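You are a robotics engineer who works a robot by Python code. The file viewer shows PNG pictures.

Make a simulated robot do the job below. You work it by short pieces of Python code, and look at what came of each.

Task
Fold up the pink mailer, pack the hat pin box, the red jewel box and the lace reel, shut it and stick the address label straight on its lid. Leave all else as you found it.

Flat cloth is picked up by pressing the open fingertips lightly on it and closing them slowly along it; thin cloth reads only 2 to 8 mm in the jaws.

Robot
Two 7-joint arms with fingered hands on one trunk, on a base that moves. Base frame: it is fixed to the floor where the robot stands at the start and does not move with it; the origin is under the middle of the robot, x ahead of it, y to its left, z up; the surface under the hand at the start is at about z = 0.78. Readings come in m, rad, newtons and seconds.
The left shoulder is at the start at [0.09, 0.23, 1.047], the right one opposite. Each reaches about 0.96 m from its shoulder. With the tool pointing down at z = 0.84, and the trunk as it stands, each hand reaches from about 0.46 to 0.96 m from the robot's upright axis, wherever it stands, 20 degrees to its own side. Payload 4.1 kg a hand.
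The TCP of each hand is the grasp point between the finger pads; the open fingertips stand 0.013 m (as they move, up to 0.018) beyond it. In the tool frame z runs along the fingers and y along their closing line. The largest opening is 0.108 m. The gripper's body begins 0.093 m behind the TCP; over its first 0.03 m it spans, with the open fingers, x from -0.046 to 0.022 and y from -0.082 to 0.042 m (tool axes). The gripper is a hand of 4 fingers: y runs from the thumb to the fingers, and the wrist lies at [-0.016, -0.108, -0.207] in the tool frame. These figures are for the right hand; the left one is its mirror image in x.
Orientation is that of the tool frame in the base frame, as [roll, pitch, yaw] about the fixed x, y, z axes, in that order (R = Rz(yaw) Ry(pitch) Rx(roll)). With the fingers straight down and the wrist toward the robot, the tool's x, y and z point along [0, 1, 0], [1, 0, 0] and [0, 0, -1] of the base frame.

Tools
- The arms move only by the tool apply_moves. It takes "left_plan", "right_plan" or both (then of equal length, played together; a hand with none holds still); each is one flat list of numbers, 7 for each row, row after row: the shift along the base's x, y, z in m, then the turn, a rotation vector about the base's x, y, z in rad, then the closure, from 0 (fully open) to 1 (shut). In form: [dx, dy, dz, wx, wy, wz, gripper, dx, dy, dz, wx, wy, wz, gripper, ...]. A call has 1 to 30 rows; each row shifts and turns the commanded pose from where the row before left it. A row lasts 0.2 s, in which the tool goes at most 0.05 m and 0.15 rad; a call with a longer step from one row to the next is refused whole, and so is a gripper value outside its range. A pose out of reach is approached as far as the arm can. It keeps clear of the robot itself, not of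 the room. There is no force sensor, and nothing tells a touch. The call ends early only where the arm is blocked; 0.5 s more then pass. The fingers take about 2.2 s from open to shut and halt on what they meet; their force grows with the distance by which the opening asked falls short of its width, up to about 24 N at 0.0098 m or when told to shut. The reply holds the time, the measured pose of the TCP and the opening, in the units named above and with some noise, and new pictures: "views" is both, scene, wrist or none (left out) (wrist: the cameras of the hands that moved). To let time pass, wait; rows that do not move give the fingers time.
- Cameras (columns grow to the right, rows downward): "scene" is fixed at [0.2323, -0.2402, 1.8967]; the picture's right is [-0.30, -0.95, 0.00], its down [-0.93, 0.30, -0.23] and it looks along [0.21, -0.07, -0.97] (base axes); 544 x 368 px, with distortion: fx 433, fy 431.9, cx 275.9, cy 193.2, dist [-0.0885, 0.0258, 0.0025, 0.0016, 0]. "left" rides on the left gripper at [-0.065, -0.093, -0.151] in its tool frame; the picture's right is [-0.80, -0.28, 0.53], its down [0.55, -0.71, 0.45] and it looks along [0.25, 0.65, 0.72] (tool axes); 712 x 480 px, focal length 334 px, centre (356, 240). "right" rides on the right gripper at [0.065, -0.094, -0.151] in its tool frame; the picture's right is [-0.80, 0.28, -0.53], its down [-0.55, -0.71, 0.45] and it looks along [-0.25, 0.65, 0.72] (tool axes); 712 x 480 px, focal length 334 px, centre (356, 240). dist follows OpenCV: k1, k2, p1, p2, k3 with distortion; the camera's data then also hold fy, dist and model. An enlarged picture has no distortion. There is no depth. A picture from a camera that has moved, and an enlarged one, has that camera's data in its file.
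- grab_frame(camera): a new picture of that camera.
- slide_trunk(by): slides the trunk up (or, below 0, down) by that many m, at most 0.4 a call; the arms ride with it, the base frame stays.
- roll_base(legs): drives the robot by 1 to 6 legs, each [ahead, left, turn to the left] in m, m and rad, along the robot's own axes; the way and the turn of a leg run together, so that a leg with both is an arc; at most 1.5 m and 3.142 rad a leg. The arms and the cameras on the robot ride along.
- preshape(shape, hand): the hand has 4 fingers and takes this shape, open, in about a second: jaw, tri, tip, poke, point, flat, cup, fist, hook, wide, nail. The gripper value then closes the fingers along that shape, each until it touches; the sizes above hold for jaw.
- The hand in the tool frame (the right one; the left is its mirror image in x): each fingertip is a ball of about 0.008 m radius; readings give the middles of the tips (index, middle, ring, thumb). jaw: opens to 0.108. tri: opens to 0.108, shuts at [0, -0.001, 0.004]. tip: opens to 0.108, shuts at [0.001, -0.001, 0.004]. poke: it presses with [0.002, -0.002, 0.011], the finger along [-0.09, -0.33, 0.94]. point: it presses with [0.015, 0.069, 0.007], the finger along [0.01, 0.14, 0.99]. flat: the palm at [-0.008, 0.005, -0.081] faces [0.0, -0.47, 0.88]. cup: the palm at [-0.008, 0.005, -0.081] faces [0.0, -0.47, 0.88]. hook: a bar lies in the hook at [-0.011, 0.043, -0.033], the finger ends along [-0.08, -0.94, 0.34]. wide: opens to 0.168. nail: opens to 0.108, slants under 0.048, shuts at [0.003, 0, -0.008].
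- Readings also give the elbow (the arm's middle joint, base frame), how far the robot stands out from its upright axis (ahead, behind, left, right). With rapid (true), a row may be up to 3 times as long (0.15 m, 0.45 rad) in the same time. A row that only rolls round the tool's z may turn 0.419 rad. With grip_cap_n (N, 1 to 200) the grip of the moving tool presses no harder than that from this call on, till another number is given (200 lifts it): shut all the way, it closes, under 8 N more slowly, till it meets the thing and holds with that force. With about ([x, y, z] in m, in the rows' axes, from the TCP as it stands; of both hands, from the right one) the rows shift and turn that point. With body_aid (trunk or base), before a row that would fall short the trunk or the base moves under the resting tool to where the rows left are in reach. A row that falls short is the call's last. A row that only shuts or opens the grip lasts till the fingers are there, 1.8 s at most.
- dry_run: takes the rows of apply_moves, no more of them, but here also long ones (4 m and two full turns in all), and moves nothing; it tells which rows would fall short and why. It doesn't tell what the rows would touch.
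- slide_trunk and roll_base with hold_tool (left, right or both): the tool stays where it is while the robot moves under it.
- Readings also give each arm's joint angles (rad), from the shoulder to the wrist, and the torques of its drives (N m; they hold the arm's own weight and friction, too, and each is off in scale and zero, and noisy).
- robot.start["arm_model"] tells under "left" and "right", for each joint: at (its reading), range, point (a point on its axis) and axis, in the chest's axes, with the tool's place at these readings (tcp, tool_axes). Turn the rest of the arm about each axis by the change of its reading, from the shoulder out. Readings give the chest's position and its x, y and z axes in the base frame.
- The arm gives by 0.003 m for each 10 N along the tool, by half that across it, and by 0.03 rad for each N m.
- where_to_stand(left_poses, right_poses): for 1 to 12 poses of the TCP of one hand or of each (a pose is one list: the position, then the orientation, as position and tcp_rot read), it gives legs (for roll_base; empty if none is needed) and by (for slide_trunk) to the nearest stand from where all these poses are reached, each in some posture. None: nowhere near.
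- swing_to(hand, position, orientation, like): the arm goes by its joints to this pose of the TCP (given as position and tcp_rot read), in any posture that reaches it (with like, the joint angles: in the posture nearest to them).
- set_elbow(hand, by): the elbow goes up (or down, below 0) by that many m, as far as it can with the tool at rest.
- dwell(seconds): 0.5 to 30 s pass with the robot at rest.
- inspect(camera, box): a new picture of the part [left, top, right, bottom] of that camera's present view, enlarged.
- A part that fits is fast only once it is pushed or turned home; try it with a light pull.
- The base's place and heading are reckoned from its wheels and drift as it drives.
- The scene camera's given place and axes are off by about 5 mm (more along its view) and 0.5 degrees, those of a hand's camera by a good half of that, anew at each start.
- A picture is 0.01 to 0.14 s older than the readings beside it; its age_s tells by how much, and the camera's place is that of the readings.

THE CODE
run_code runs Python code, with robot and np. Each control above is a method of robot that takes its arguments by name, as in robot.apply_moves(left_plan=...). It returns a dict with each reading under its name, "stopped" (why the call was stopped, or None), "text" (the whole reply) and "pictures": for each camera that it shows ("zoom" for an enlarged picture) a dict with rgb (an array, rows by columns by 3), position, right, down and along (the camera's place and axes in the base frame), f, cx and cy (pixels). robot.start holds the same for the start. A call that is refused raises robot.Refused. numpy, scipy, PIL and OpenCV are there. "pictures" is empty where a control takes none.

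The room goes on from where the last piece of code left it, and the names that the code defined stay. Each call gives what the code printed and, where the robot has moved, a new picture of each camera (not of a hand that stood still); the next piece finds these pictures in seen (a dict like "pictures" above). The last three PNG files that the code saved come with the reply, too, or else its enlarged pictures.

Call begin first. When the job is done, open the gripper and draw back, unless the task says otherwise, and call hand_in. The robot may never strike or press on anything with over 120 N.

Request:
begin()

```text
The code runs in /workdir/runs/start0.
time: 0.0
left_position: [0.6871, -0.0747, 1.0731]
left_tcp_rot: [-3.14, -0.001, 1.57]
left_grip_width: 0.1077
left_shape: jaw
left_fingertips: [[-0.0096, 0.0607, 0.0043], [0.0099, 0.0618, 0.0031], [0.028, 0.0622, 0.0004], [0.0067, -0.0604, 0.0022]]
left_joint angles: [1.951, 0.522, -1.203, 1.093, -1.798, 1.525, -2.155]
left_joint torques: [18.55, 8.14, 6.48, -2.09, 0.37, -0.84, 0.07]
left_elbow: [0.4381, 0.2406, 1.2075]
right_position: [0.4455, -0.5401, 1.0661]
right_tcp_rot: [-3.139, -0.003, 1.571]
right_grip_width: 0.1077
right_shape: jaw
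right_fingertips: [[0.0092, 0.061, 0.0044], [-0.0097, 0.0616, 0.0043], [-0.0285, 0.0623, 0.0003], [-0.0073, -0.0615, 0.0025]]
right_joint angles: [0.862, 2.309, -0.649, 2.077, 2.066, -0.96, 0.284]
right_joint torques: [6.58, 10.79, 8.5, -4.99, -1.15, 0.53, 0.31]
right_elbow: [-0.0079, -0.543, 1.237]
trunk travel left (down, up): [-0.525, 0.415]
robot x, y, heading: [-0.0014, -0.0002, -0.005]
stands out: [0.768, 0.289, 0.315, 0.623]
chest position: [0.0038, -0.0023, 1.0179]
chest axes: [[1.0, 0.0, -0.0033], [0.0, 1.0, 0.0021], [0.0033, -0.0021, 1.0]]
at 0 s; pictures: scene, right, left
```

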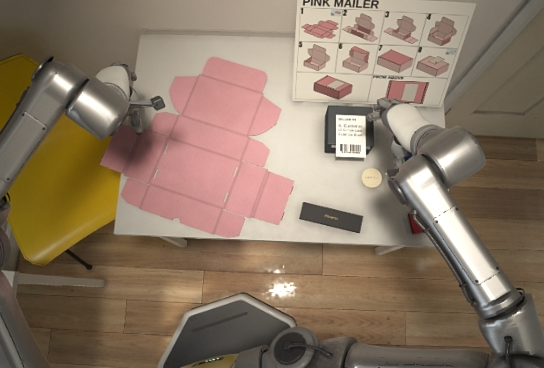

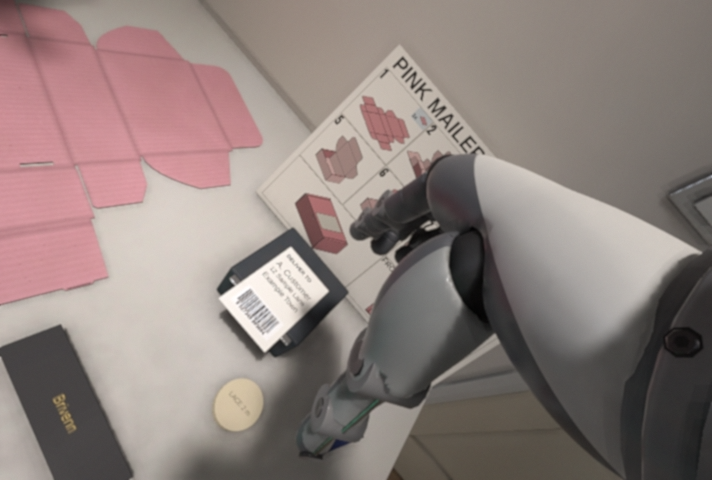

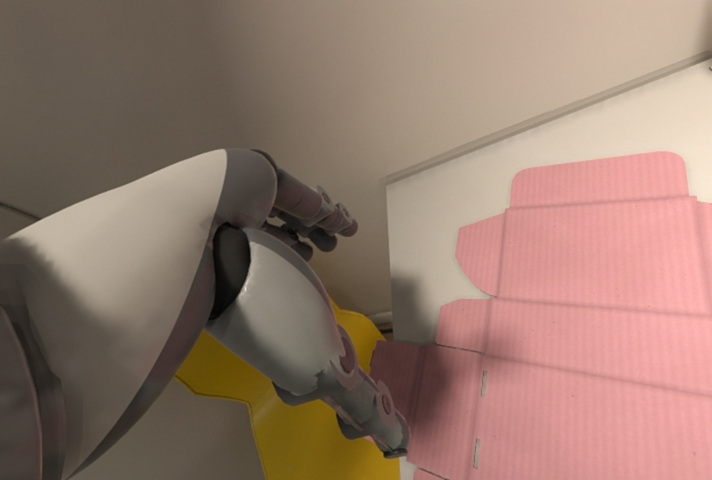

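```python
from PIL import Image
import cv2
print(robot.start.keys())
print(robot.start['arm_model'])
def save(p,name,scale=1):
    im=Image.fromarray(np.asarray(p['rgb']).astype('uint8'))
    if scale!=1: im=im.resize((int(im.width*scale),int(im.height*scale)),Image.LANCZOS)
    im.save(name)
r=robot.inspect(camera='scene',box=[285,0,480,115]); save(r['pictures']['zoom'],'a.png')
print({k:v for k,v in r['pictures']['zoom'].items() if k!='rgb'}, r['pictures']['zoom']['rgb'].shape)
r=robot.inspect(camera='scene',box=[90,40,310,250]); save(r['pictures']['zoom'],'b.png'); zb=r['pictures']['zoom']
r=robot.inspect(camera='scene',box=[290,90,450,260]); save(r['pictures']['zoom'],'c.png'); zc=r['pictures']['zoom']
print({k:v for k,v in robot.start['pictures']['scene'].items() if k!='rgb'})
```

```text
dict_keys(['stopped', 'text', 'time', 'left_position', 'left_tcp_rot', 'left_grip_width', 'left_shape', 'left_fingertips', 'left_joint angles', 'left_joint torques', 'left_elbow', 'right_position', 'right_tcp_rot', 'right_grip_width', 'right_shape', 'right_fingertips', 'right_joint angles', 'right_joint torques', 'right_elbow', 'trunk travel left (down, up)', 'robot x, y, heading', 'stands out', 'chest position', 'chest axes', 'pictures', 'arm_model'])
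{'left': {'at': [1.95041, 0.52133, -1.20183, 1.09275, -1.79734, 1.52629, -2.15635], 'range': [[-1.15192, 2.96706], [-0.40143, 2.56563], [-2.56563, 2.56563], [0.03491, 2.51327], [-2.86234, 2.86234], [-2.00713, 2.00713], [-3.00197, 3.00197]], 'point': [[0.0667, 0.1678, 0.0002], [0.0868, 0.2326, 0.0286], [0.1907, 0.2445, 0.076], [0.435, 0.2411, 0.1907], [0.5087, 0.1706, 0.2323], [0.5702, -0.0523, 0.2673], [0.6035, -0.0524, 0.2235]], 'axis': [[0.001, -0.956, -0.2935], [-0.3735, -0.2726, 0.8867], [-0.9048, -0.1038, -0.4131], [0.4222, -0.0908, -0.902], [-0.4661, 0.8316, -0.3019], [0.6628, 0.5542, 0.5035], [-0.6062, 0.0025, 0.7953]], 'slides': [False, False, False, False, False, False, False], 'tcp': [0.6795, -0.0691, 0.061], 'tool_axes': [[0.0, 1.0, -0.0031], [1.0, 0.0, 0.0055], [0.0055, -0.0031, -1.0]]}, 'right': {'at': [0.86254, 2.30977, -0.64891, 2.07694, 2.0656, -0.95976, 0.28379], 'range': [[-1.15192, 2.96706], [-0.40143, 2.56563], [-2.56563, 2.56563], [0.03491, 2.51327], [-2.86234, 2.86234], [-2.00713, 2.00713], [-3.00197, 3.00197]], 'point': [[0.0667, -0.1635, 0.0009], [0.0832, -0.2349, 0.0083], [0.0459, -0.3247, 0.0695], [-0.0117, -0.5397, 0.2221], [0.0964, -0.5396, 0.2437], [0.3294, -0.5506, 0.2594], [0.3627, -0.5507, 0.2156]], 'axis': [[-0.001, -0.9547, 0.2975], [-0.6481, -0.226, -0.7273], [-0.3246, -0.782, 0.5322], [-0.1572, 0.5994, 0.7849], [0.9731, 0.2295, 0.0196], [0.2228, -0.9595, 0.1724], [0.6061, -0.0021, -0.7954]], 'slides': [False, False, False, False, False, False, False], 'tcp': [0.4387, -0.535, 0.0529], 'tool_axes': [[-0.0002, 1.0, -0.0028], [1.0, 0.0002, 0.0053], [0.0053, -0.0028, -1.0]]}}
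{'position': array([ 0.2323, -0.2402,  1.8967]), 'right': array([-0.3044, -0.9525,  0.    ]), 'down': array([-0.9281,  0.2966, -0.2252]), 'along': array([ 0.2145, -0.0685, -0.9743]), 'f': 1165.1, 'cx': -24.7, 'cy': 552.5, 'age_s': 0.051} (371, 544, 3)
{'position': array([ 0.2323, -0.2402,  1.8967]), 'right': array([-0.3044, -0.9525,  0.    ]), 'down': array([-0.9281,  0.2966, -0.2252]), 'along': array([ 0.2145, -0.0685, -0.9743]), 'f': 433.0, 'cx': 275.9, 'cy': 193.2, 'fy': 431.9, 'dist': array([-0.0885,  0.0258,  0.0025,  0.0016,  0.    ]), 'model': 'radial', 'age_s': 0.051}
at 0 s; pictures: a.png, b.png, c.png
```

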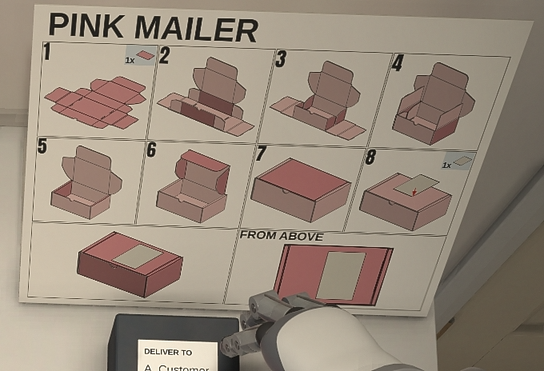

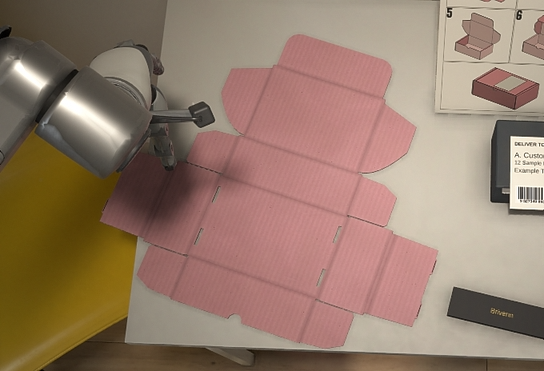

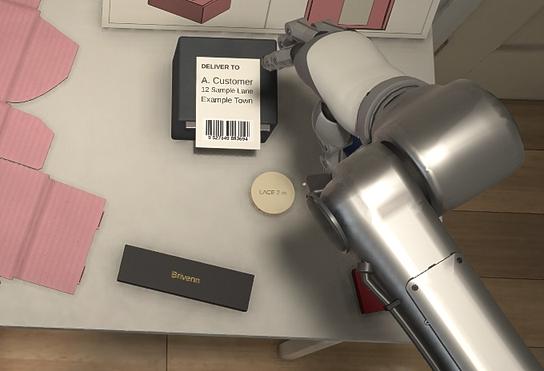

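```python
r=robot.inspect(camera='scene',box=[295,8,385,62]); save(r['pictures']['zoom'],'a.png',2)
r=robot.inspect(camera='scene',box=[375,8,465,62]); save(r['pictures']['zoom'],'b.png',2)
r=robot.inspect(camera='scene',box=[295,42,385,102]); save(r['pictures']['zoom'],'c.png',2)
```

```text
at 0 s; pictures: a.png, b.png, c.png
```

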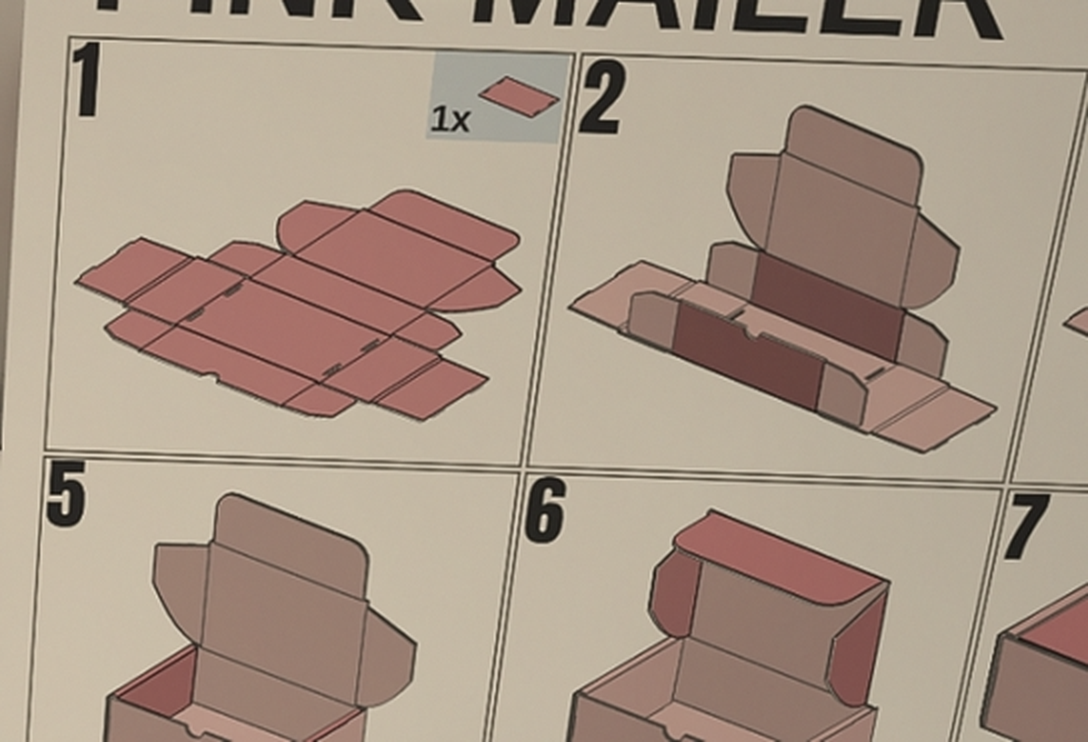

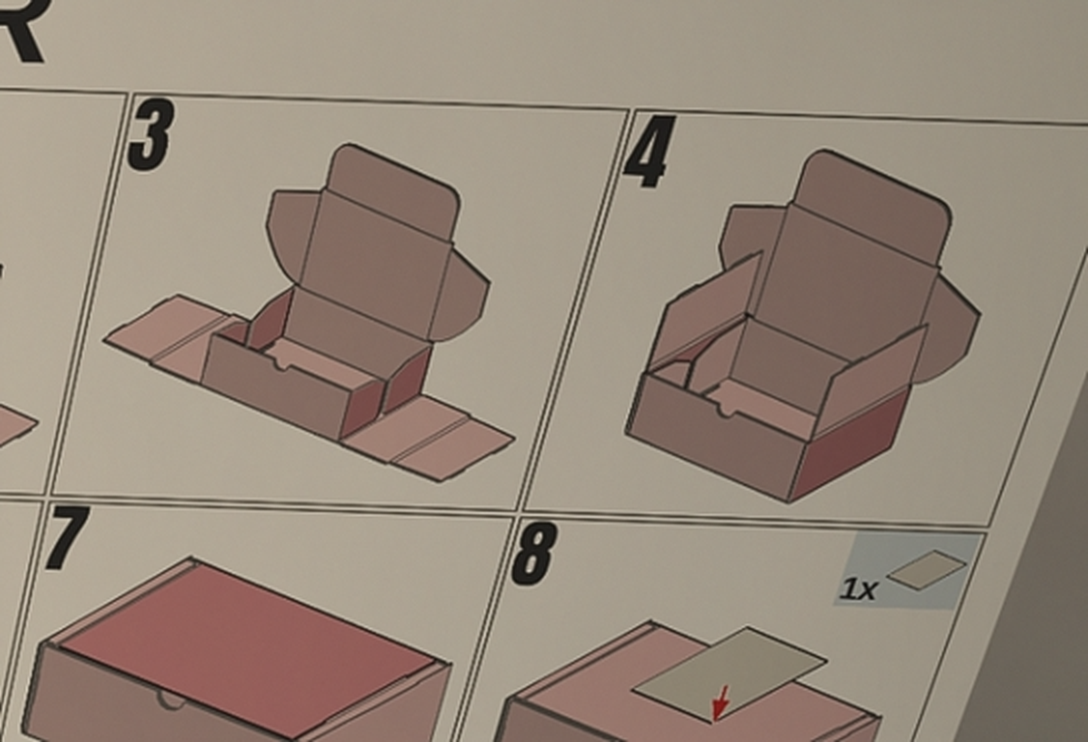

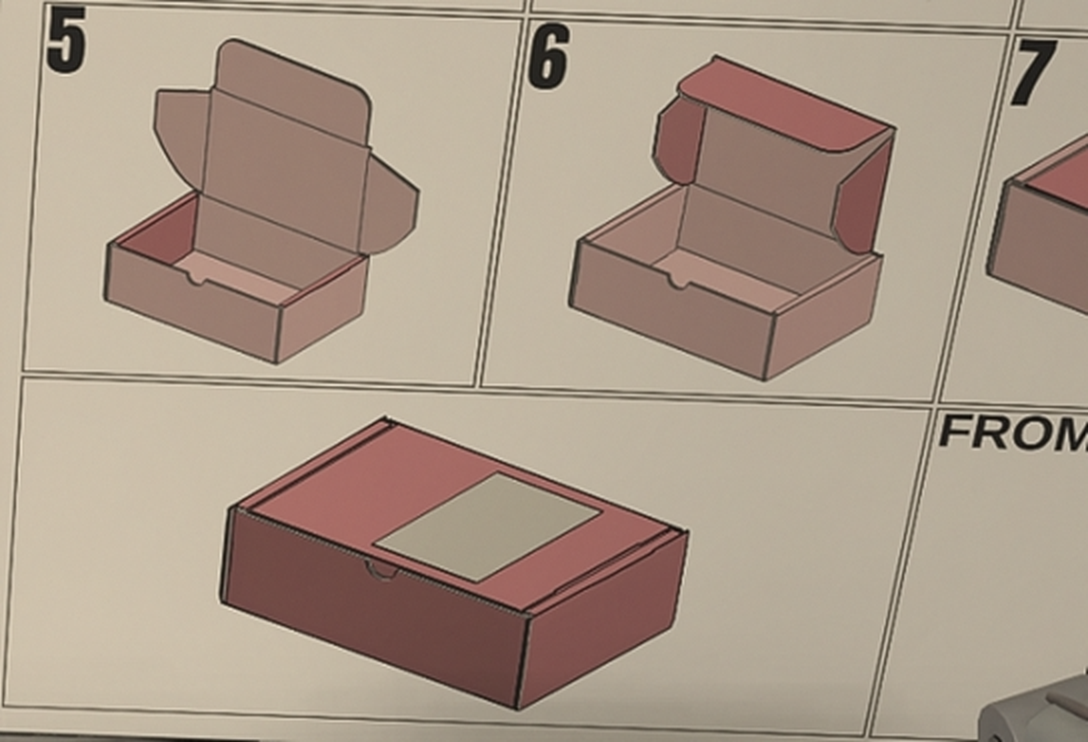

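```python
r=robot.inspect(camera='scene',box=[370,42,460,108]); save(r['pictures']['zoom'],'a.png',2)
r=robot.inspect(camera='scene',box=[310,95,400,170]); save(r['pictures']['zoom'],'b.png',2)
r=robot.inspect(camera='right',box=[180,190,400,400]); save(r['pictures']['zoom'],'c.png',1.5)
```

```text
at 0 s; pictures: a.png, b.png, c.png
```

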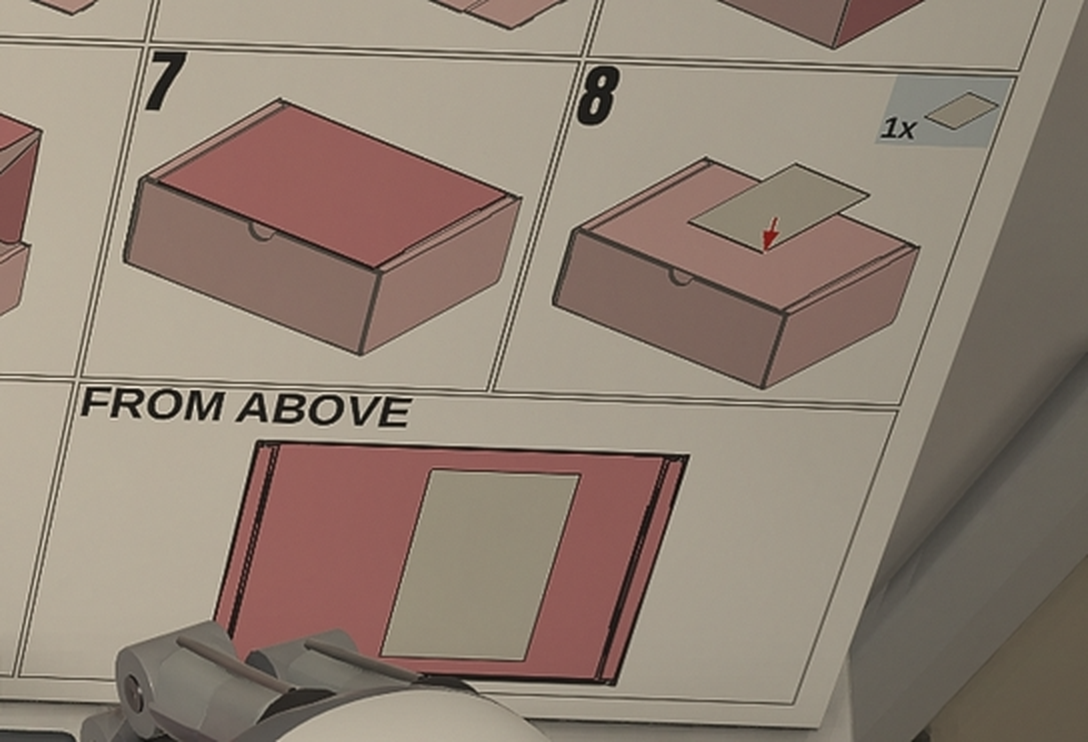

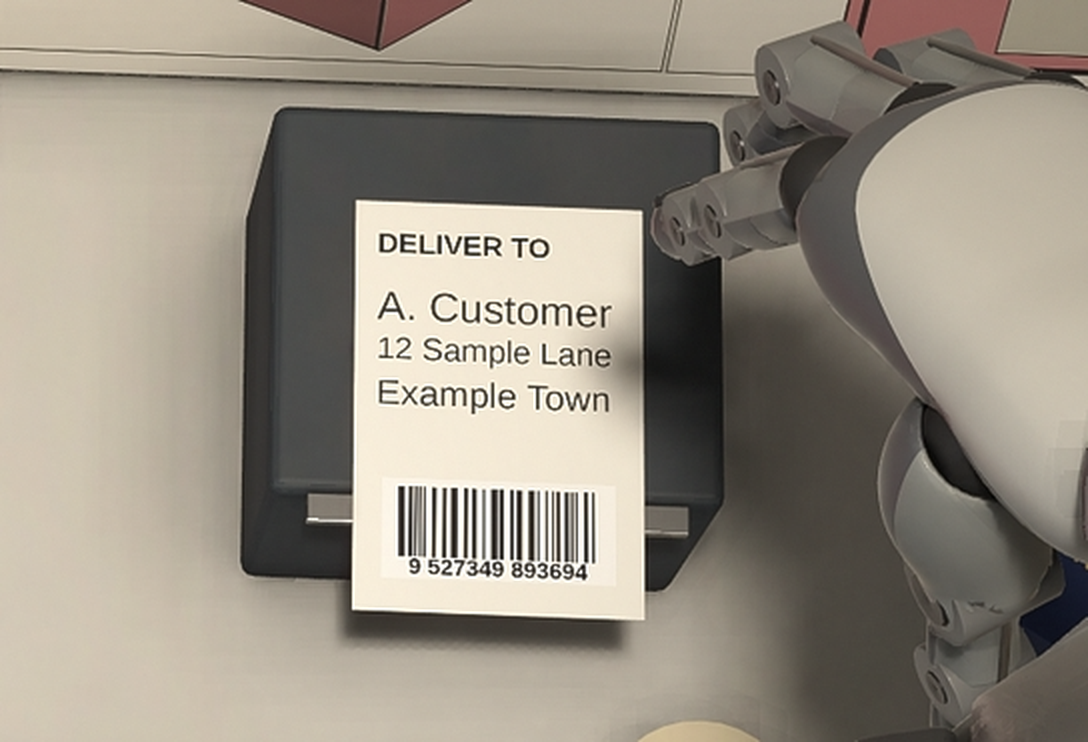

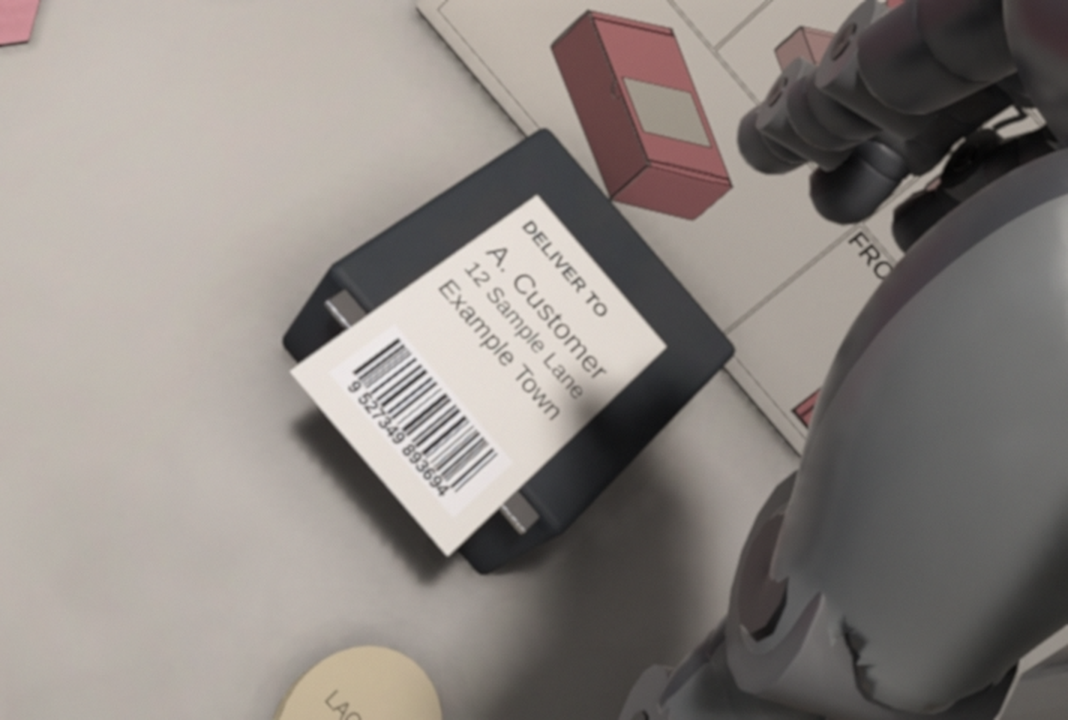

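```python
from scipy.spatial.transform import Rotation as Rot
from PIL import ImageDraw
np.set_printoptions(precision=4,suppress=True,linewidth=150)
def KD(p):
    K=np.array([[p['f'],0,p['cx']],[0,p.get('fy',p['f']),p['cy']],[0,0,1.]])
    return K,np.array(p.get('dist',np.zeros(5)),float)
def camR(p): return np.array([p['right'],p['down'],p['along']],float).T
def ray(p,u,v):
    K,D=KD(p)
    n=cv2.undistortPoints(np.array([[[u,v]]],float),K,D)[0,0]
    d=camR(p)@np.array([n[0],n[1],1.]); return np.array(p['position'],float),d/np.linalg.norm(d)
def onz(p,u,v,z=0.78):
    o,d=ray(p,u,v); return o+d*(z-o[2])/d[2]
def proj(p,X):
    K,D=KD(p); X=np.atleast_2d(np.array(X,float))
    c=(X-np.array(p['position']))@camR(p)
    uv,_=cv2.projectPoints(c,np.zeros(3),np.zeros(3),K,D); return uv[:,0,:]
def tri(obs):
    A=np.zeros((3,3));b=np.zeros(3);R=[]
    for p,u,v in obs:
        o,d=ray(p,u,v);M=np.eye(3)-np.outer(d,d);A+=M;b+=M@o;R.append((o,M))
    X=np.linalg.solve(A,b); return X,[round(float(np.linalg.norm(M@(X-o))),4) for o,M in R]
S0=robot.start['pictures']
for n,(u,v) in dict(tblNL=(114,234),tblFL=(140,33),tblNR=(440,248),lace=(371,178),hat=(331,218),label=(351,135),red=(415,222),sheetL=(293,100),sheetR=(447,107)).items(): print(n,onz(S0['scene'],u,v))
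for n,(u,v) in dict(bFL=(186,255),bFR=(316,299),bBR=(348,215),bBL=(223,173),lidFL=(275,66),lidFR=(385,101),hingeL=(243,135),hingeR=(361,172)).items(): print(n,onz(zb,u,v))
print(tri([(S0['scene'],371,178),(S0['right'],239,404)]))
print(tri([(zb,275,66),(S0['left'],507,209)]))
print(tri([(zb,243,135),(S0['left'],497,297)]))
print(tri([(zb,385,101),(S0['left'],694,196),(S0['right'],196,66)]))
print(tri([(zb,361,172),(S0['right'],142,158)]))
print(robot.start['text'])
```

```text
tblNL [0.5031 0.1199 0.78  ]
tblFL [ 1.0686 -0.0829  0.78  ]
tblNR [ 0.209  -0.6806  0.78  ]
lace [ 0.4407 -0.5741  0.78  ]
hat [ 0.3708 -0.4356  0.78  ]
label [ 0.5721 -0.565   0.78  ]
red [ 0.2931 -0.6431  0.78  ]
sheetL [ 0.7197 -0.4461  0.78  ]
sheetR [ 0.5704 -0.8551  0.78  ]
bFL [ 0.6083 -0.0005  0.78  ]
bFR [ 0.4801 -0.1733  0.78  ]
bBR [ 0.5939 -0.2585  0.78  ]
bBL [ 0.7214 -0.089   0.78  ]
lidFL [ 0.8765 -0.2177  0.78  ]
lidFR [ 0.7616 -0.3718  0.78  ]
hingeL [ 0.7745 -0.136   0.78  ]
hingeR [ 0.6562 -0.2988  0.78  ]
(array([ 0.4212, -0.5515,  0.8561]), [0.0052, 0.0052])
(array([ 0.8785, -0.2175,  0.7774]), [0.0004, 0.0004])
(array([ 0.7671, -0.1366,  0.7935]), [0.001, 0.001])
(array([ 0.7041, -0.3228,  0.9159]), [0.0337, 0.0217, 0.0156])
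(array([ 0.6498, -0.2957,  0.7828]), [0.0058, 0.0058])
time: 0.0
left_position: [0.6871, -0.0747, 1.0731]
left_tcp_rot: [-3.14, -0.001, 1.57]
left_grip_width: 0.1077
left_shape: jaw
left_fingertips: [[-0.0096, 0.0607, 0.0043], [0.0099, 0.0618, 0.0031], [0.028, 0.0622, 0.0004], [0.0067, -0.0604, 0.0022]]
left_joint angles: [1.951, 0.522, -1.203, 1.093, -1.798, 1.525, -2.155]
left_joint torques: [18.55, 8.14, 6.48, -2.09, 0.37, -0.84, 0.07]
left_elbow: [0.4381, 0.2406, 1.2075]
right_position: [0.4455, -0.5401, 1.0661]
right_tcp_rot: [-3.139, -0.003, 1.571]
right_grip_width: 0.1077
right_shape: jaw
right_fingertips: [[0.0092, 0.061, 0.0044], [-0.0097, 0.0616, 0.0043], [-0.0285, 0.0623, 0.0003], [-0.0073, -0.0615, 0.0025]]
right_joint angles: [0.862, 2.309, -0.649, 2.077, 2.066, -0.96, 0.284]
right_joint torques: [6.58, 10.79, 8.5, -4.99, -1.15, 0.53, 0.31]
right_elbow: [-0.0079, -0.543, 1.237]
trunk travel left (down, up): [-0.525, 0.415]
robot x, y, heading: [-0.0014, -0.0002, -0.005]
stands out: [0.768, 0.289, 0.315, 0.623]
chest position: [0.0038, -0.0023, 1.0179]
chest axes: [[1.0, 0.0, -0.0033], [0.0, 1.0, 0.0021], [0.0033, -0.0021, 1.0]]
at 0 s; pictures: none, as the robot has not moved
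```

```python
r=robot.inspect(camera='scene',box=[95,105,215,225]); save(r['pictures']['zoom'],'a.png',2); z1=r['pictures']['zoom']
r=robot.inspect(camera='scene',box=[190,130,310,245]); save(r['pictures']['zoom'],'b.png',2); z2=r['pictures']['zoom']
r=robot.inspect(camera='left',box=[360,280,560,480]); save(r['pictures']['zoom'],'c.png',1.5); z3=r['pictures']['zoom']
help(robot)
```

```text
Help on Robot in module __main__ object:

class Robot(builtins.object)
 |  Methods defined here:
 |
 |  __getattr__(self, name)
 |
 |  __init__(self)
 |      Initialize self.  See help(type(self)) for accurate signature.
 |
 |  ----------------------------------------------------------------------
 |  Data descriptors defined here:
 |
 |  __dict__
 |      dictionary for instance variables
 |
 |  __weakref__
 |      list of weak references to the object
 |
 |  ----------------------------------------------------------------------
 |  Data and other attributes defined here:
 |
 |  Refused = <class '__main__.Refused'>
at 0 s; pictures: a.png, b.png, c.png
```

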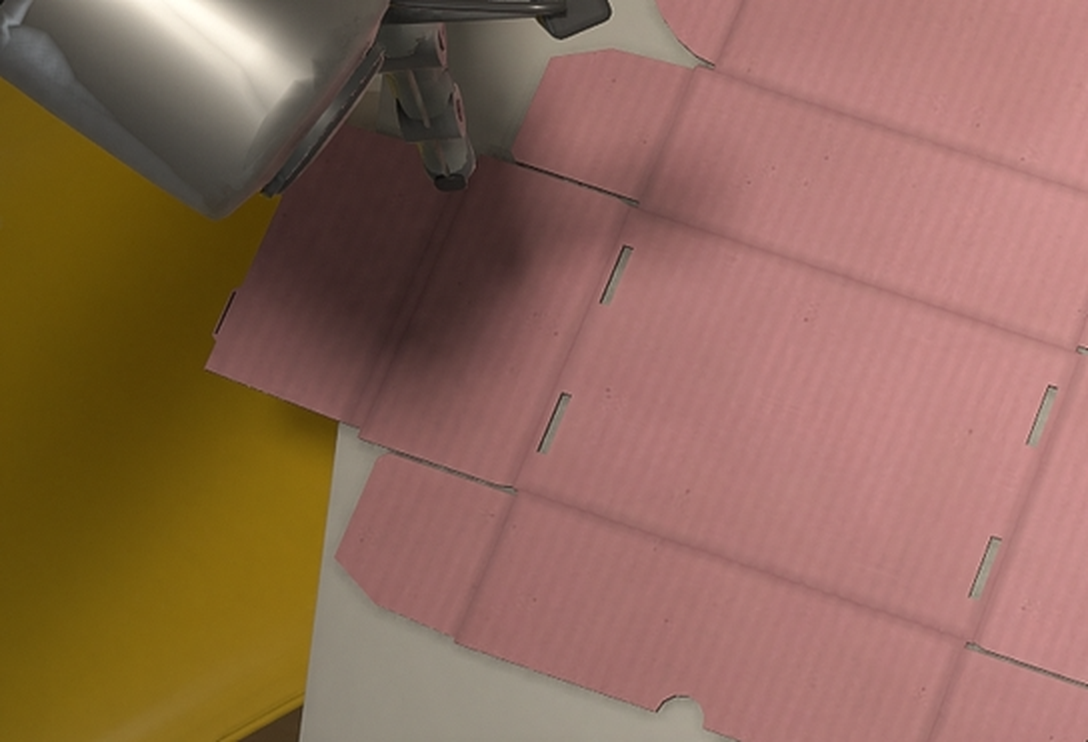

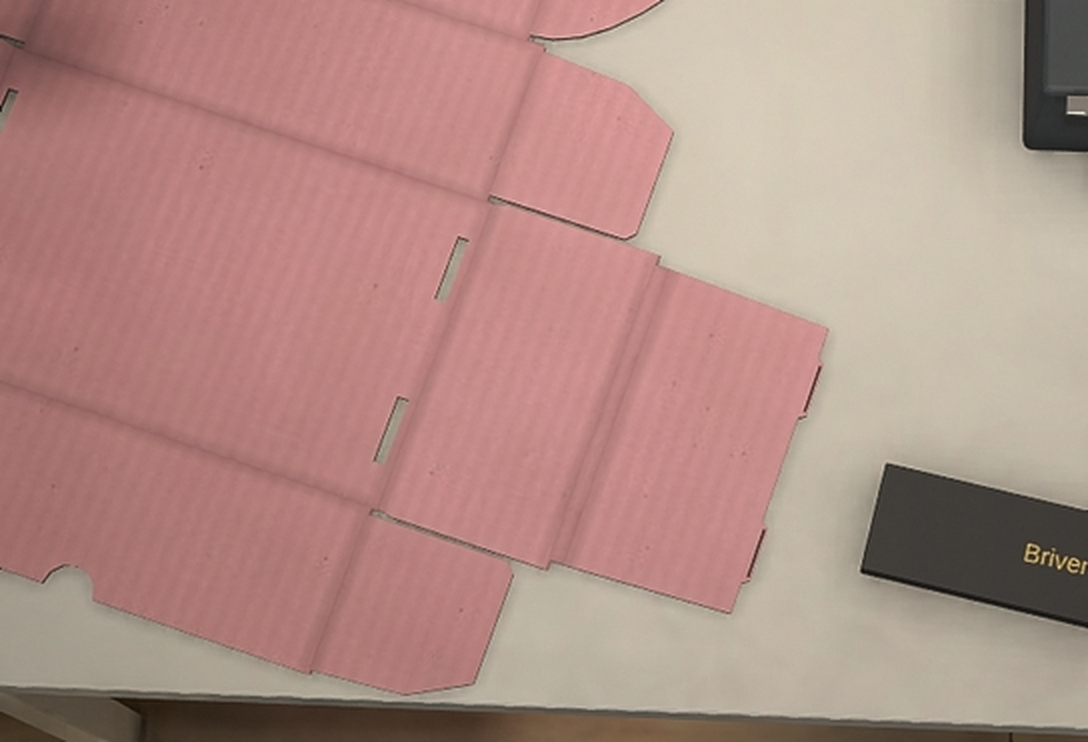

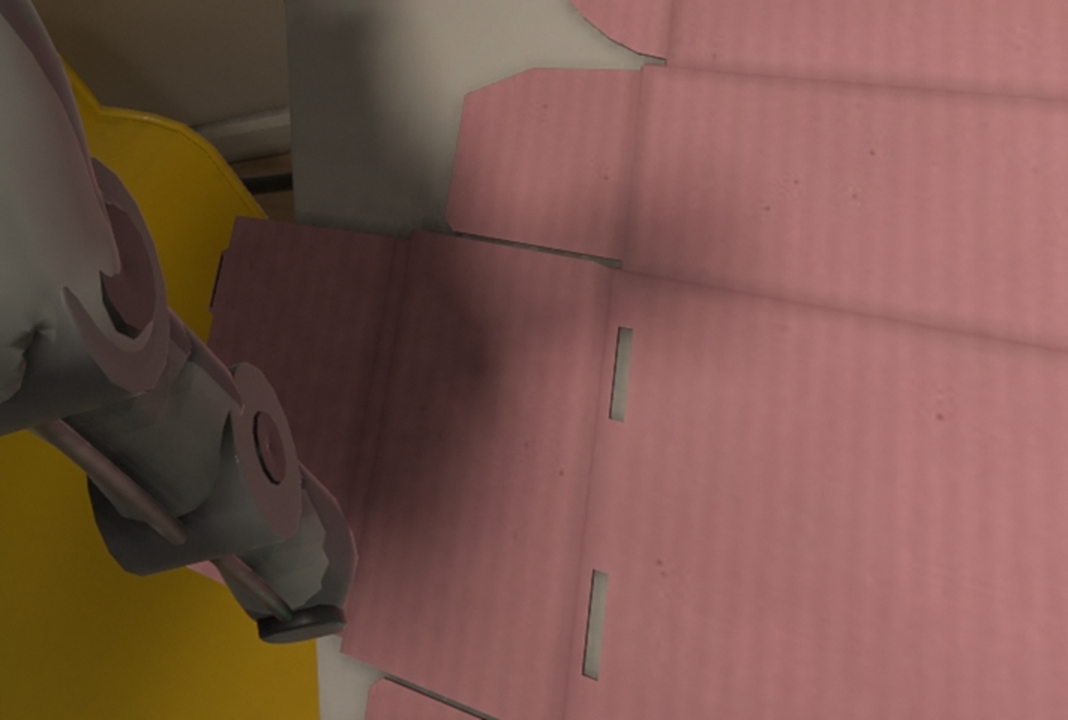

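```python
ST=dict(robot.start)
def upd(r):
    for k,v in r.items():
        if k not in('pictures',): ST[k]=v
    return r
def pos(h): return np.array(ST[h+'_position'],float)
def rot(h): return Rot.from_euler('xyz',ST[h+'_tcp_rot'])
CMD={}
GR={'left':0.,'right':0.}
def sync(h=None):
    for k in ([h] if h else ['left','right']): CMD[k]=[pos(k),rot(k)]
sync()
def rows_for(h,wps,step=0.03,ang=0.12,ns=None):
    # wps: list of (pos or None, rot or None, grip or None)
    p,R=CMD[h]; g=GR[h]; out=[]
    for i,w in enumerate(wps):
        P=p if w[0] is None else np.array(w[0],float); Q=R if len(w)<2 or w[1] is None else w[1]; G=g if len(w)<3 or w[2] is None else w[2]
        rv=(Q*R.inv()).as_rotvec()
        n=max(1,int(np.ceil(max(np.linalg.norm(P-p)/step,np.linalg.norm(rv)/ang)-1e-9))) if ns is None else ns[i]
        for k in range(n): out.append(list((P-p)/n)+list(rv/n)+[float(G)])
        p,R,g=P,Q,G
    return out
def nrows(h,wps,step,ang):
    p,R=CMD[h]; ns=[]
    for w in wps:
        P=p if w[0] is None else np.array(w[0],float); Q=R if len(w)<2 or w[1] is None else w[1]
        ns.append(max(1,int(np.ceil(max(np.linalg.norm(P-p)/step,(Q*R.inv()).magnitude()/ang)-1e-9)))); p,R=P,Q
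    return ns
def play(plans,verbose=True,**kw):
    n=len(next(iter(plans.values()))); r=None
    for i in range(0,n,30):
        a={h+'_plan':[float(x) for row in rows[i:i+30] for x in row] for h,rows in plans.items()}
        r=upd(robot.apply_moves(**a,**kw))
        for h,rows in plans.items():
            for row in rows[i:i+30]:
                CMD[h]=[CMD[h][0]+np.array(row[:3]),Rot.from_rotvec(row[3:6])*CMD[h][1]]; GR[h]=row[6]
        if r['stopped']:
            print('STOPPED',r['stopped']); 
            for h in plans: sync(h)
            break
    if verbose:
        for h in plans: print(h,'pos',pos(h),'err',pos(h)-CMD[h][0],'rerr %.3f'%(rot(h)*CMD[h][1].inv()).magnitude(),'w',ST[h+'_grip_width'])
    return r
def go(L=None,R=None,step=0.03,ang=0.12,verbose=True,**kw):
    W={h:(w if isinstance(w,list) else [w]) for h,w in (('left',L),('right',R)) if w is not None}
    NS=np.max([nrows(h,w,step,ang) for h,w in W.items()],axis=0)
    return play({h:rows_for(h,w,ns=NS) for h,w in W.items()},verbose,**kw)
def dry(L=None,R=None,step=0.045,ang=0.14):
    W={h:(w if isinstance(w,list) else [w]) for h,w in (('left',L),('right',R)) if w is not None}
    NS=np.max([nrows(h,w,step,ang) for h,w in W.items()],axis=0)
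    if NS.sum()>30: NS=np.maximum(1,(NS*30/NS.sum()).astype(int))
    r=robot.dry_run(**{h+'_plan':[float(x) for row in rows_for(h,w,ns=NS) for x in row] for h,w in W.items()})
    return r['text']
def hold(n=3,hands=('left','right'),**kw):
    return play({h:[[0]*6+[GR[h]]]*n for h in hands},**kw)
r=upd(robot.slide_trunk(by=0.2)); print(r['text']); sync()
```

```text
time: 3.0
left_position: [0.6868, -0.0739, 1.2738]
left_tcp_rot: [-3.138, -0.001, 1.57]
left_grip_width: 0.1077
left_shape: jaw
left_fingertips: [[-0.0096, 0.0607, 0.0043], [0.0099, 0.0618, 0.0031], [0.028, 0.0622, 0.0004], [0.0067, -0.0604, 0.0022]]
left_joint angles: [1.951, 0.522, -1.201, 1.093, -1.796, 1.529, -2.157]
left_joint torques: [18.86, 8.61, 6.53, -2.04, 0.4, -0.75, 0.06]
left_elbow: [0.4398, 0.2385, 1.4092]
right_position: [0.4478, -0.5396, 1.2659]
right_tcp_rot: [-3.139, -0.004, 1.571]
right_grip_width: 0.1077
right_shape: jaw
right_fingertips: [[0.0092, 0.061, 0.0044], [-0.0097, 0.0616, 0.0043], [-0.0285, 0.0623, 0.0003], [-0.0073, -0.0615, 0.0025]]
right_joint angles: [0.86, 2.311, -0.646, 2.075, 2.068, -0.962, 0.283]
right_joint torques: [6.88, 11.26, 8.5, -5.17, -1.08, 0.45, 0.27]
right_elbow: [-0.0061, -0.5432, 1.4384]
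trunk travel left (down, up): [-0.725, 0.215]
robot x, y, heading: [-0.0014, -0.0002, -0.005]
stands out: [0.769, 0.289, 0.314, 0.624]
chest position: [0.0046, -0.0035, 1.2171]
chest axes: [[1.0, 0.0, -0.0035], [0.0, 1.0, 0.0022], [0.0035, -0.0022, 1.0]]
at 3 s; pictures: scene, right, left
```

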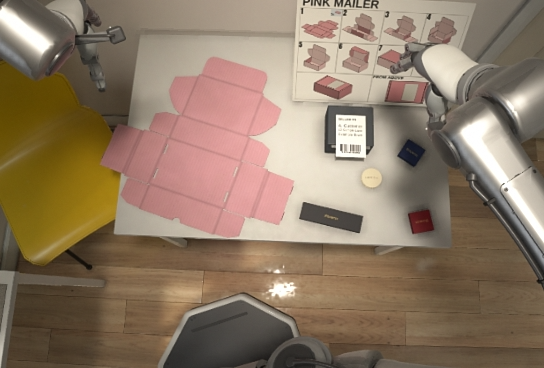

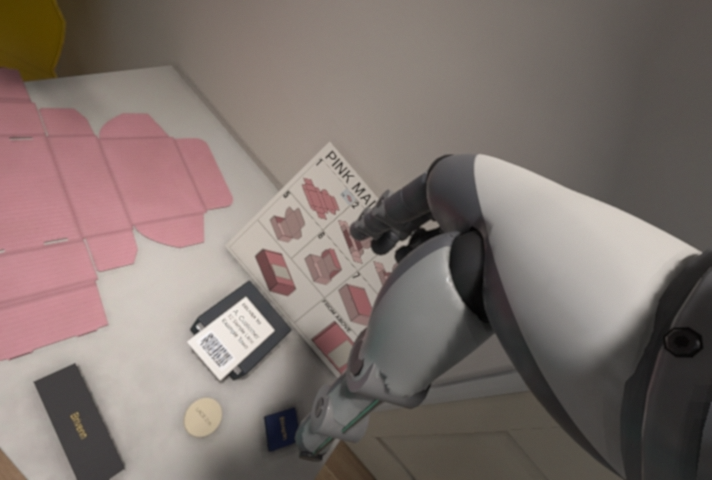

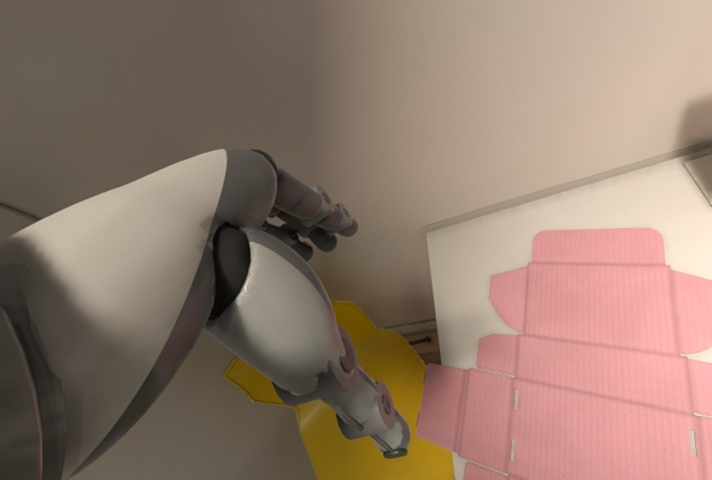

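```python
S1=dict(seen)
def zoom(cam,box):
    return upd(robot.inspect(camera=cam,box=[int(b) for b in box]))['pictures']['zoom']
def grab(cam): return upd(robot.grab_frame(camera=cam))['pictures'][cam]
def ortho(pics,O,ex,ey,xr,yr,res=0.0005,grid=0.02):
    # picture right = ex, picture up = ey
    xs=np.arange(xr[0],xr[1],res); ys=np.arange(yr[1],yr[0],-res)
    X,Y=np.meshgrid(xs,ys); P=np.array(O)+X[...,None]*np.array(ex)+Y[...,None]*np.array(ey)
    out=np.zeros(X.shape+(3,),np.uint8)
    for p in pics:
        c=(P.reshape(-1,3)-np.array(p['position']))@camR(p); K,D=KD(p)
        x=c[:,0]/c[:,2]; y=c[:,1]/c[:,2]; r2=x*x+y*y; k=1+D[0]*r2+D[1]*r2*r2
        xd=x*k+2*D[2]*x*y+D[3]*(r2+2*x*x); yd=y*k+D[2]*(r2+2*y*y)+2*D[3]*x*y
        u=(K[0,0]*xd+K[0,2]).reshape(X.shape).astype('f4'); v=(K[1,1]*yd+K[1,2]).reshape(X.shape).astype('f4')
        im=np.asarray(p['rgb']).astype('uint8'); m=(u>=1)&(v>=1)&(u<im.shape[1]-2)&(v<im.shape[0]-2)&(c[:,2].reshape(X.shape)>0)
        w=cv2.remap(im,u,v,cv2.INTER_CUBIC); out[m]=w[m]
    I=Image.fromarray(out); d=ImageDraw.Draw(I)
    if grid:
        for x in np.arange(np.ceil(xr[0]/grid)*grid,xr[1],grid):
            u=(x-xr[0])/res; d.text((u-8,2),'%d'%round(x*1000),fill=(0,0,255))
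            for y in np.arange(np.ceil(yr[0]/grid)*grid,yr[1],grid):
                v=(yr[1]-y)/res; d.ellipse([u-1,v-1,u+1,v+1],fill=(0,0,255))
        for y in np.arange(np.ceil(yr[0]/grid)*grid,yr[1],grid): d.text((2,(yr[1]-y)/res-5),'%d'%round(y*1000),fill=(0,0,255))
    return I
tiles=[zoom('scene',[x,y,x+100,y+70]) for x in (95,150,200) for y in (50,110,175)]
a=np.radians(-36.7); ey=np.array([np.cos(a),np.sin(a),0]); ex=np.array([np.sin(a),-np.cos(a),0])
O=np.array([0.601,-0.130,0.782])
ortho([S1['scene']]+tiles,O,ex,ey,(-0.29,0.29),(-0.17,0.37),res=0.0005).save('a.png')
items=[zoom('scene',[290,180,380,245]),zoom('scene',[355,130,445,195]),zoom('scene',[375,190,465,255]),zoom('scene',[305,100,395,165])]
at=np.radians(-20); ty=np.array([np.cos(at),np.sin(at),0]); tx=np.array([np.sin(at),-np.cos(at),0])
ortho([S1['scene']]+items,[0,0,0.78],tx,ty,(0.15,0.65),(0.40,0.85),res=0.0005).save('b.png')
```

```text
at 3 s; pictures: a.png, b.png
```

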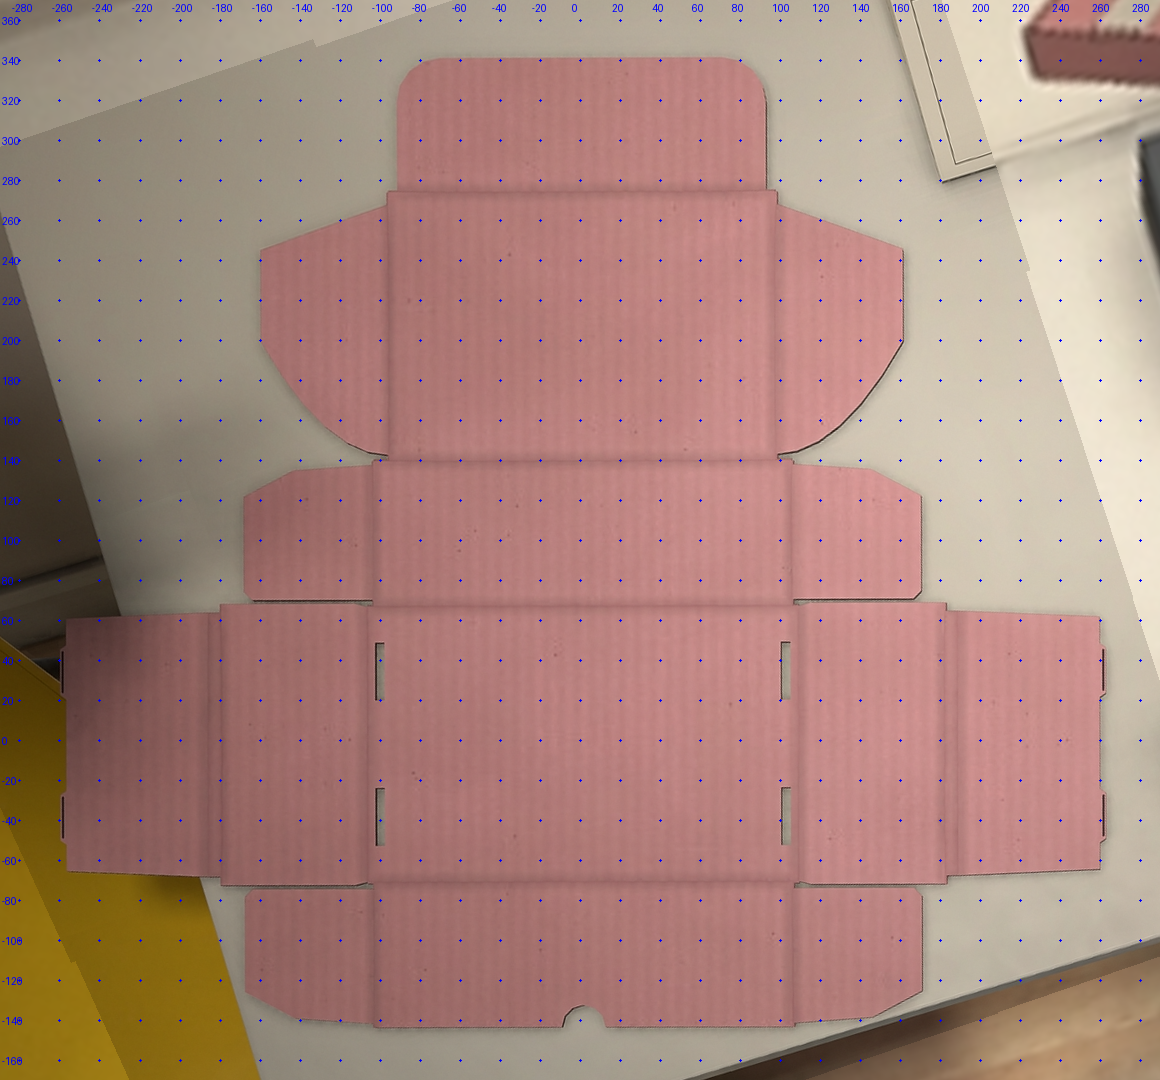

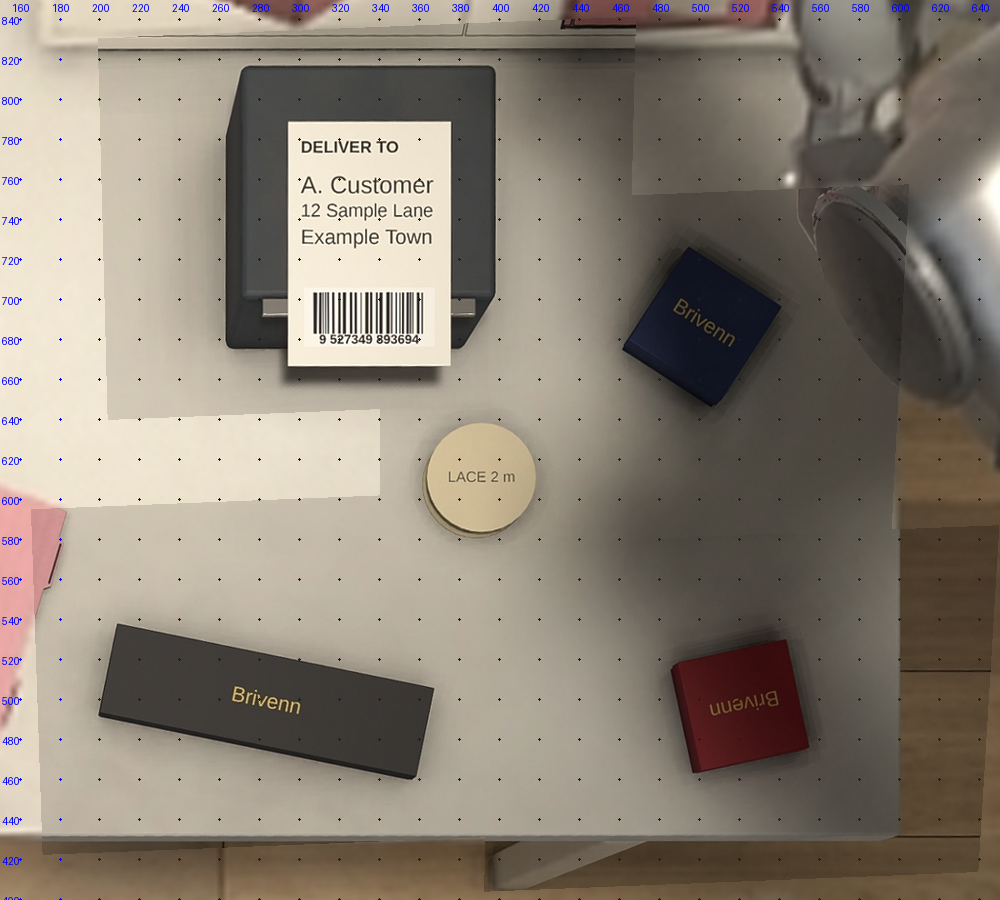

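```python
AM=robot.start['arm_model']
def fk(h,q,chest=None):
    m=AM[h]; Rm=np.eye(3); t=np.zeros(3); pts=[];axs=[]
    for i in range(7):
        p=np.array(m['point'][i]); a=np.array(m['axis'][i]); a=a/np.linalg.norm(a)
        pts.append(Rm@p+t); axs.append(Rm@a)
        Ri=Rot.from_rotvec(a*(q[i]-m['at'][i])).as_matrix()
        t=Rm@(p-Ri@p)+t; Rm=Rm@Ri
    tcp=Rm@np.array(m['tcp'])+t; T=Rm@np.array(m['tool_axes']).T
    cp,cR=chest if chest is not None else (np.array(ST['chest position']),np.array(ST['chest axes']).T)
    return cp+cR@tcp,Rot.from_matrix(cR@T),np.array(pts)@cR.T+cp,np.array(axs)@cR.T
for h in ('left','right'):
    p,R,pts,axs=fk(h,ST[h+'_joint angles']); print(p-pos(h),(R*rot(h).inv()).magnitude()); print(pts)
def ik(h,P,R,q0,chest=None,it=80):
    q=np.array(q0,float); lo,hi=np.array(AM[h]['range']).T; mid=(lo+hi)/2
    for k in range(it):
        p,Q,pts,axs=fk(h,q,chest); e=np.r_[P-p,0.3*(R*Q.inv()).as_rotvec()]
        J=np.r_[np.cross(axs,p-pts).T,0.3*axs.T]
        Ji=J.T@np.linalg.inv(J@J.T+1e-4*np.eye(6)); dq=Ji@e
        if k<it-15: dq+=(np.eye(7)-Ji@J)@(-0.3*((q-mid)/((hi-lo)/2))**5)
        dq*=min(1,0.3/(np.abs(dq).max()+1e-9)); q=np.clip(q+dq,lo+0.02,hi-0.02)
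    p,Q,pts,axs=fk(h,q,chest)
    return q,np.linalg.norm(P-p)+0.3*(R*Q.inv()).magnitude(),pts
for z in (0,0.2,0.45,0.75): print(z,onz(S0['scene'],103,282,z),onz(S0['scene'],15,272,z),onz(S0['scene'],245,293,z),onz(S0['scene'],50,262,z),onz(S0['scene'],186,246,z))
save(zoom('scene',[0,200,240,368]),'a.png',2)
```

```text
[-0.0031  0.0016  0.0023] 0.004170192104021039
[[ 0.0713  0.1643  1.2174]
 [ 0.0915  0.229   1.2459]
 [ 0.1955  0.2409  1.2931]
 [ 0.4401  0.2374  1.4071]
 [ 0.5139  0.1668  1.4484]
 [ 0.5754 -0.0562  1.483 ]
 [ 0.6085 -0.0561  1.4391]]
[-0.0047  0.0007  0.002 ] 0.005706796687581743
[[ 0.0713 -0.167   1.2174]
 [ 0.0878 -0.2384  1.2246]
 [ 0.0507 -0.3283  1.2858]
 [-0.0064 -0.5433  1.4385]
 [ 0.1017 -0.5434  1.4599]
 [ 0.3348 -0.5548  1.4749]
 [ 0.3678 -0.5549  1.431 ]]
0 [0.5008 0.4672 0.    ] [0.662  0.8457 0.    ] [ 0.2713 -0.1134  0.    ] [0.6576 0.6801 0.    ] [0.543  0.0755 0.    ]
0.2 [0.4725 0.3926 0.2   ] [0.6167 0.7312 0.2   ] [ 0.2672 -0.1268  0.2   ] [0.6127 0.5831 0.2   ] [0.5103 0.0422 0.2   ]
0.45 [0.4371 0.2994 0.45  ] [0.5601 0.588  0.45  ] [ 0.2621 -0.1435  0.45  ] [0.5567 0.4618 0.45  ] [0.4693 0.0006 0.45  ]
0.75 [0.3946 0.1875 0.75  ] [0.4921 0.4163 0.75  ] [ 0.2559 -0.1635  0.75  ] [0.4894 0.3162 0.75  ] [ 0.4202 -0.0493  0.75  ]
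at 3 s; pictures: a.png
```

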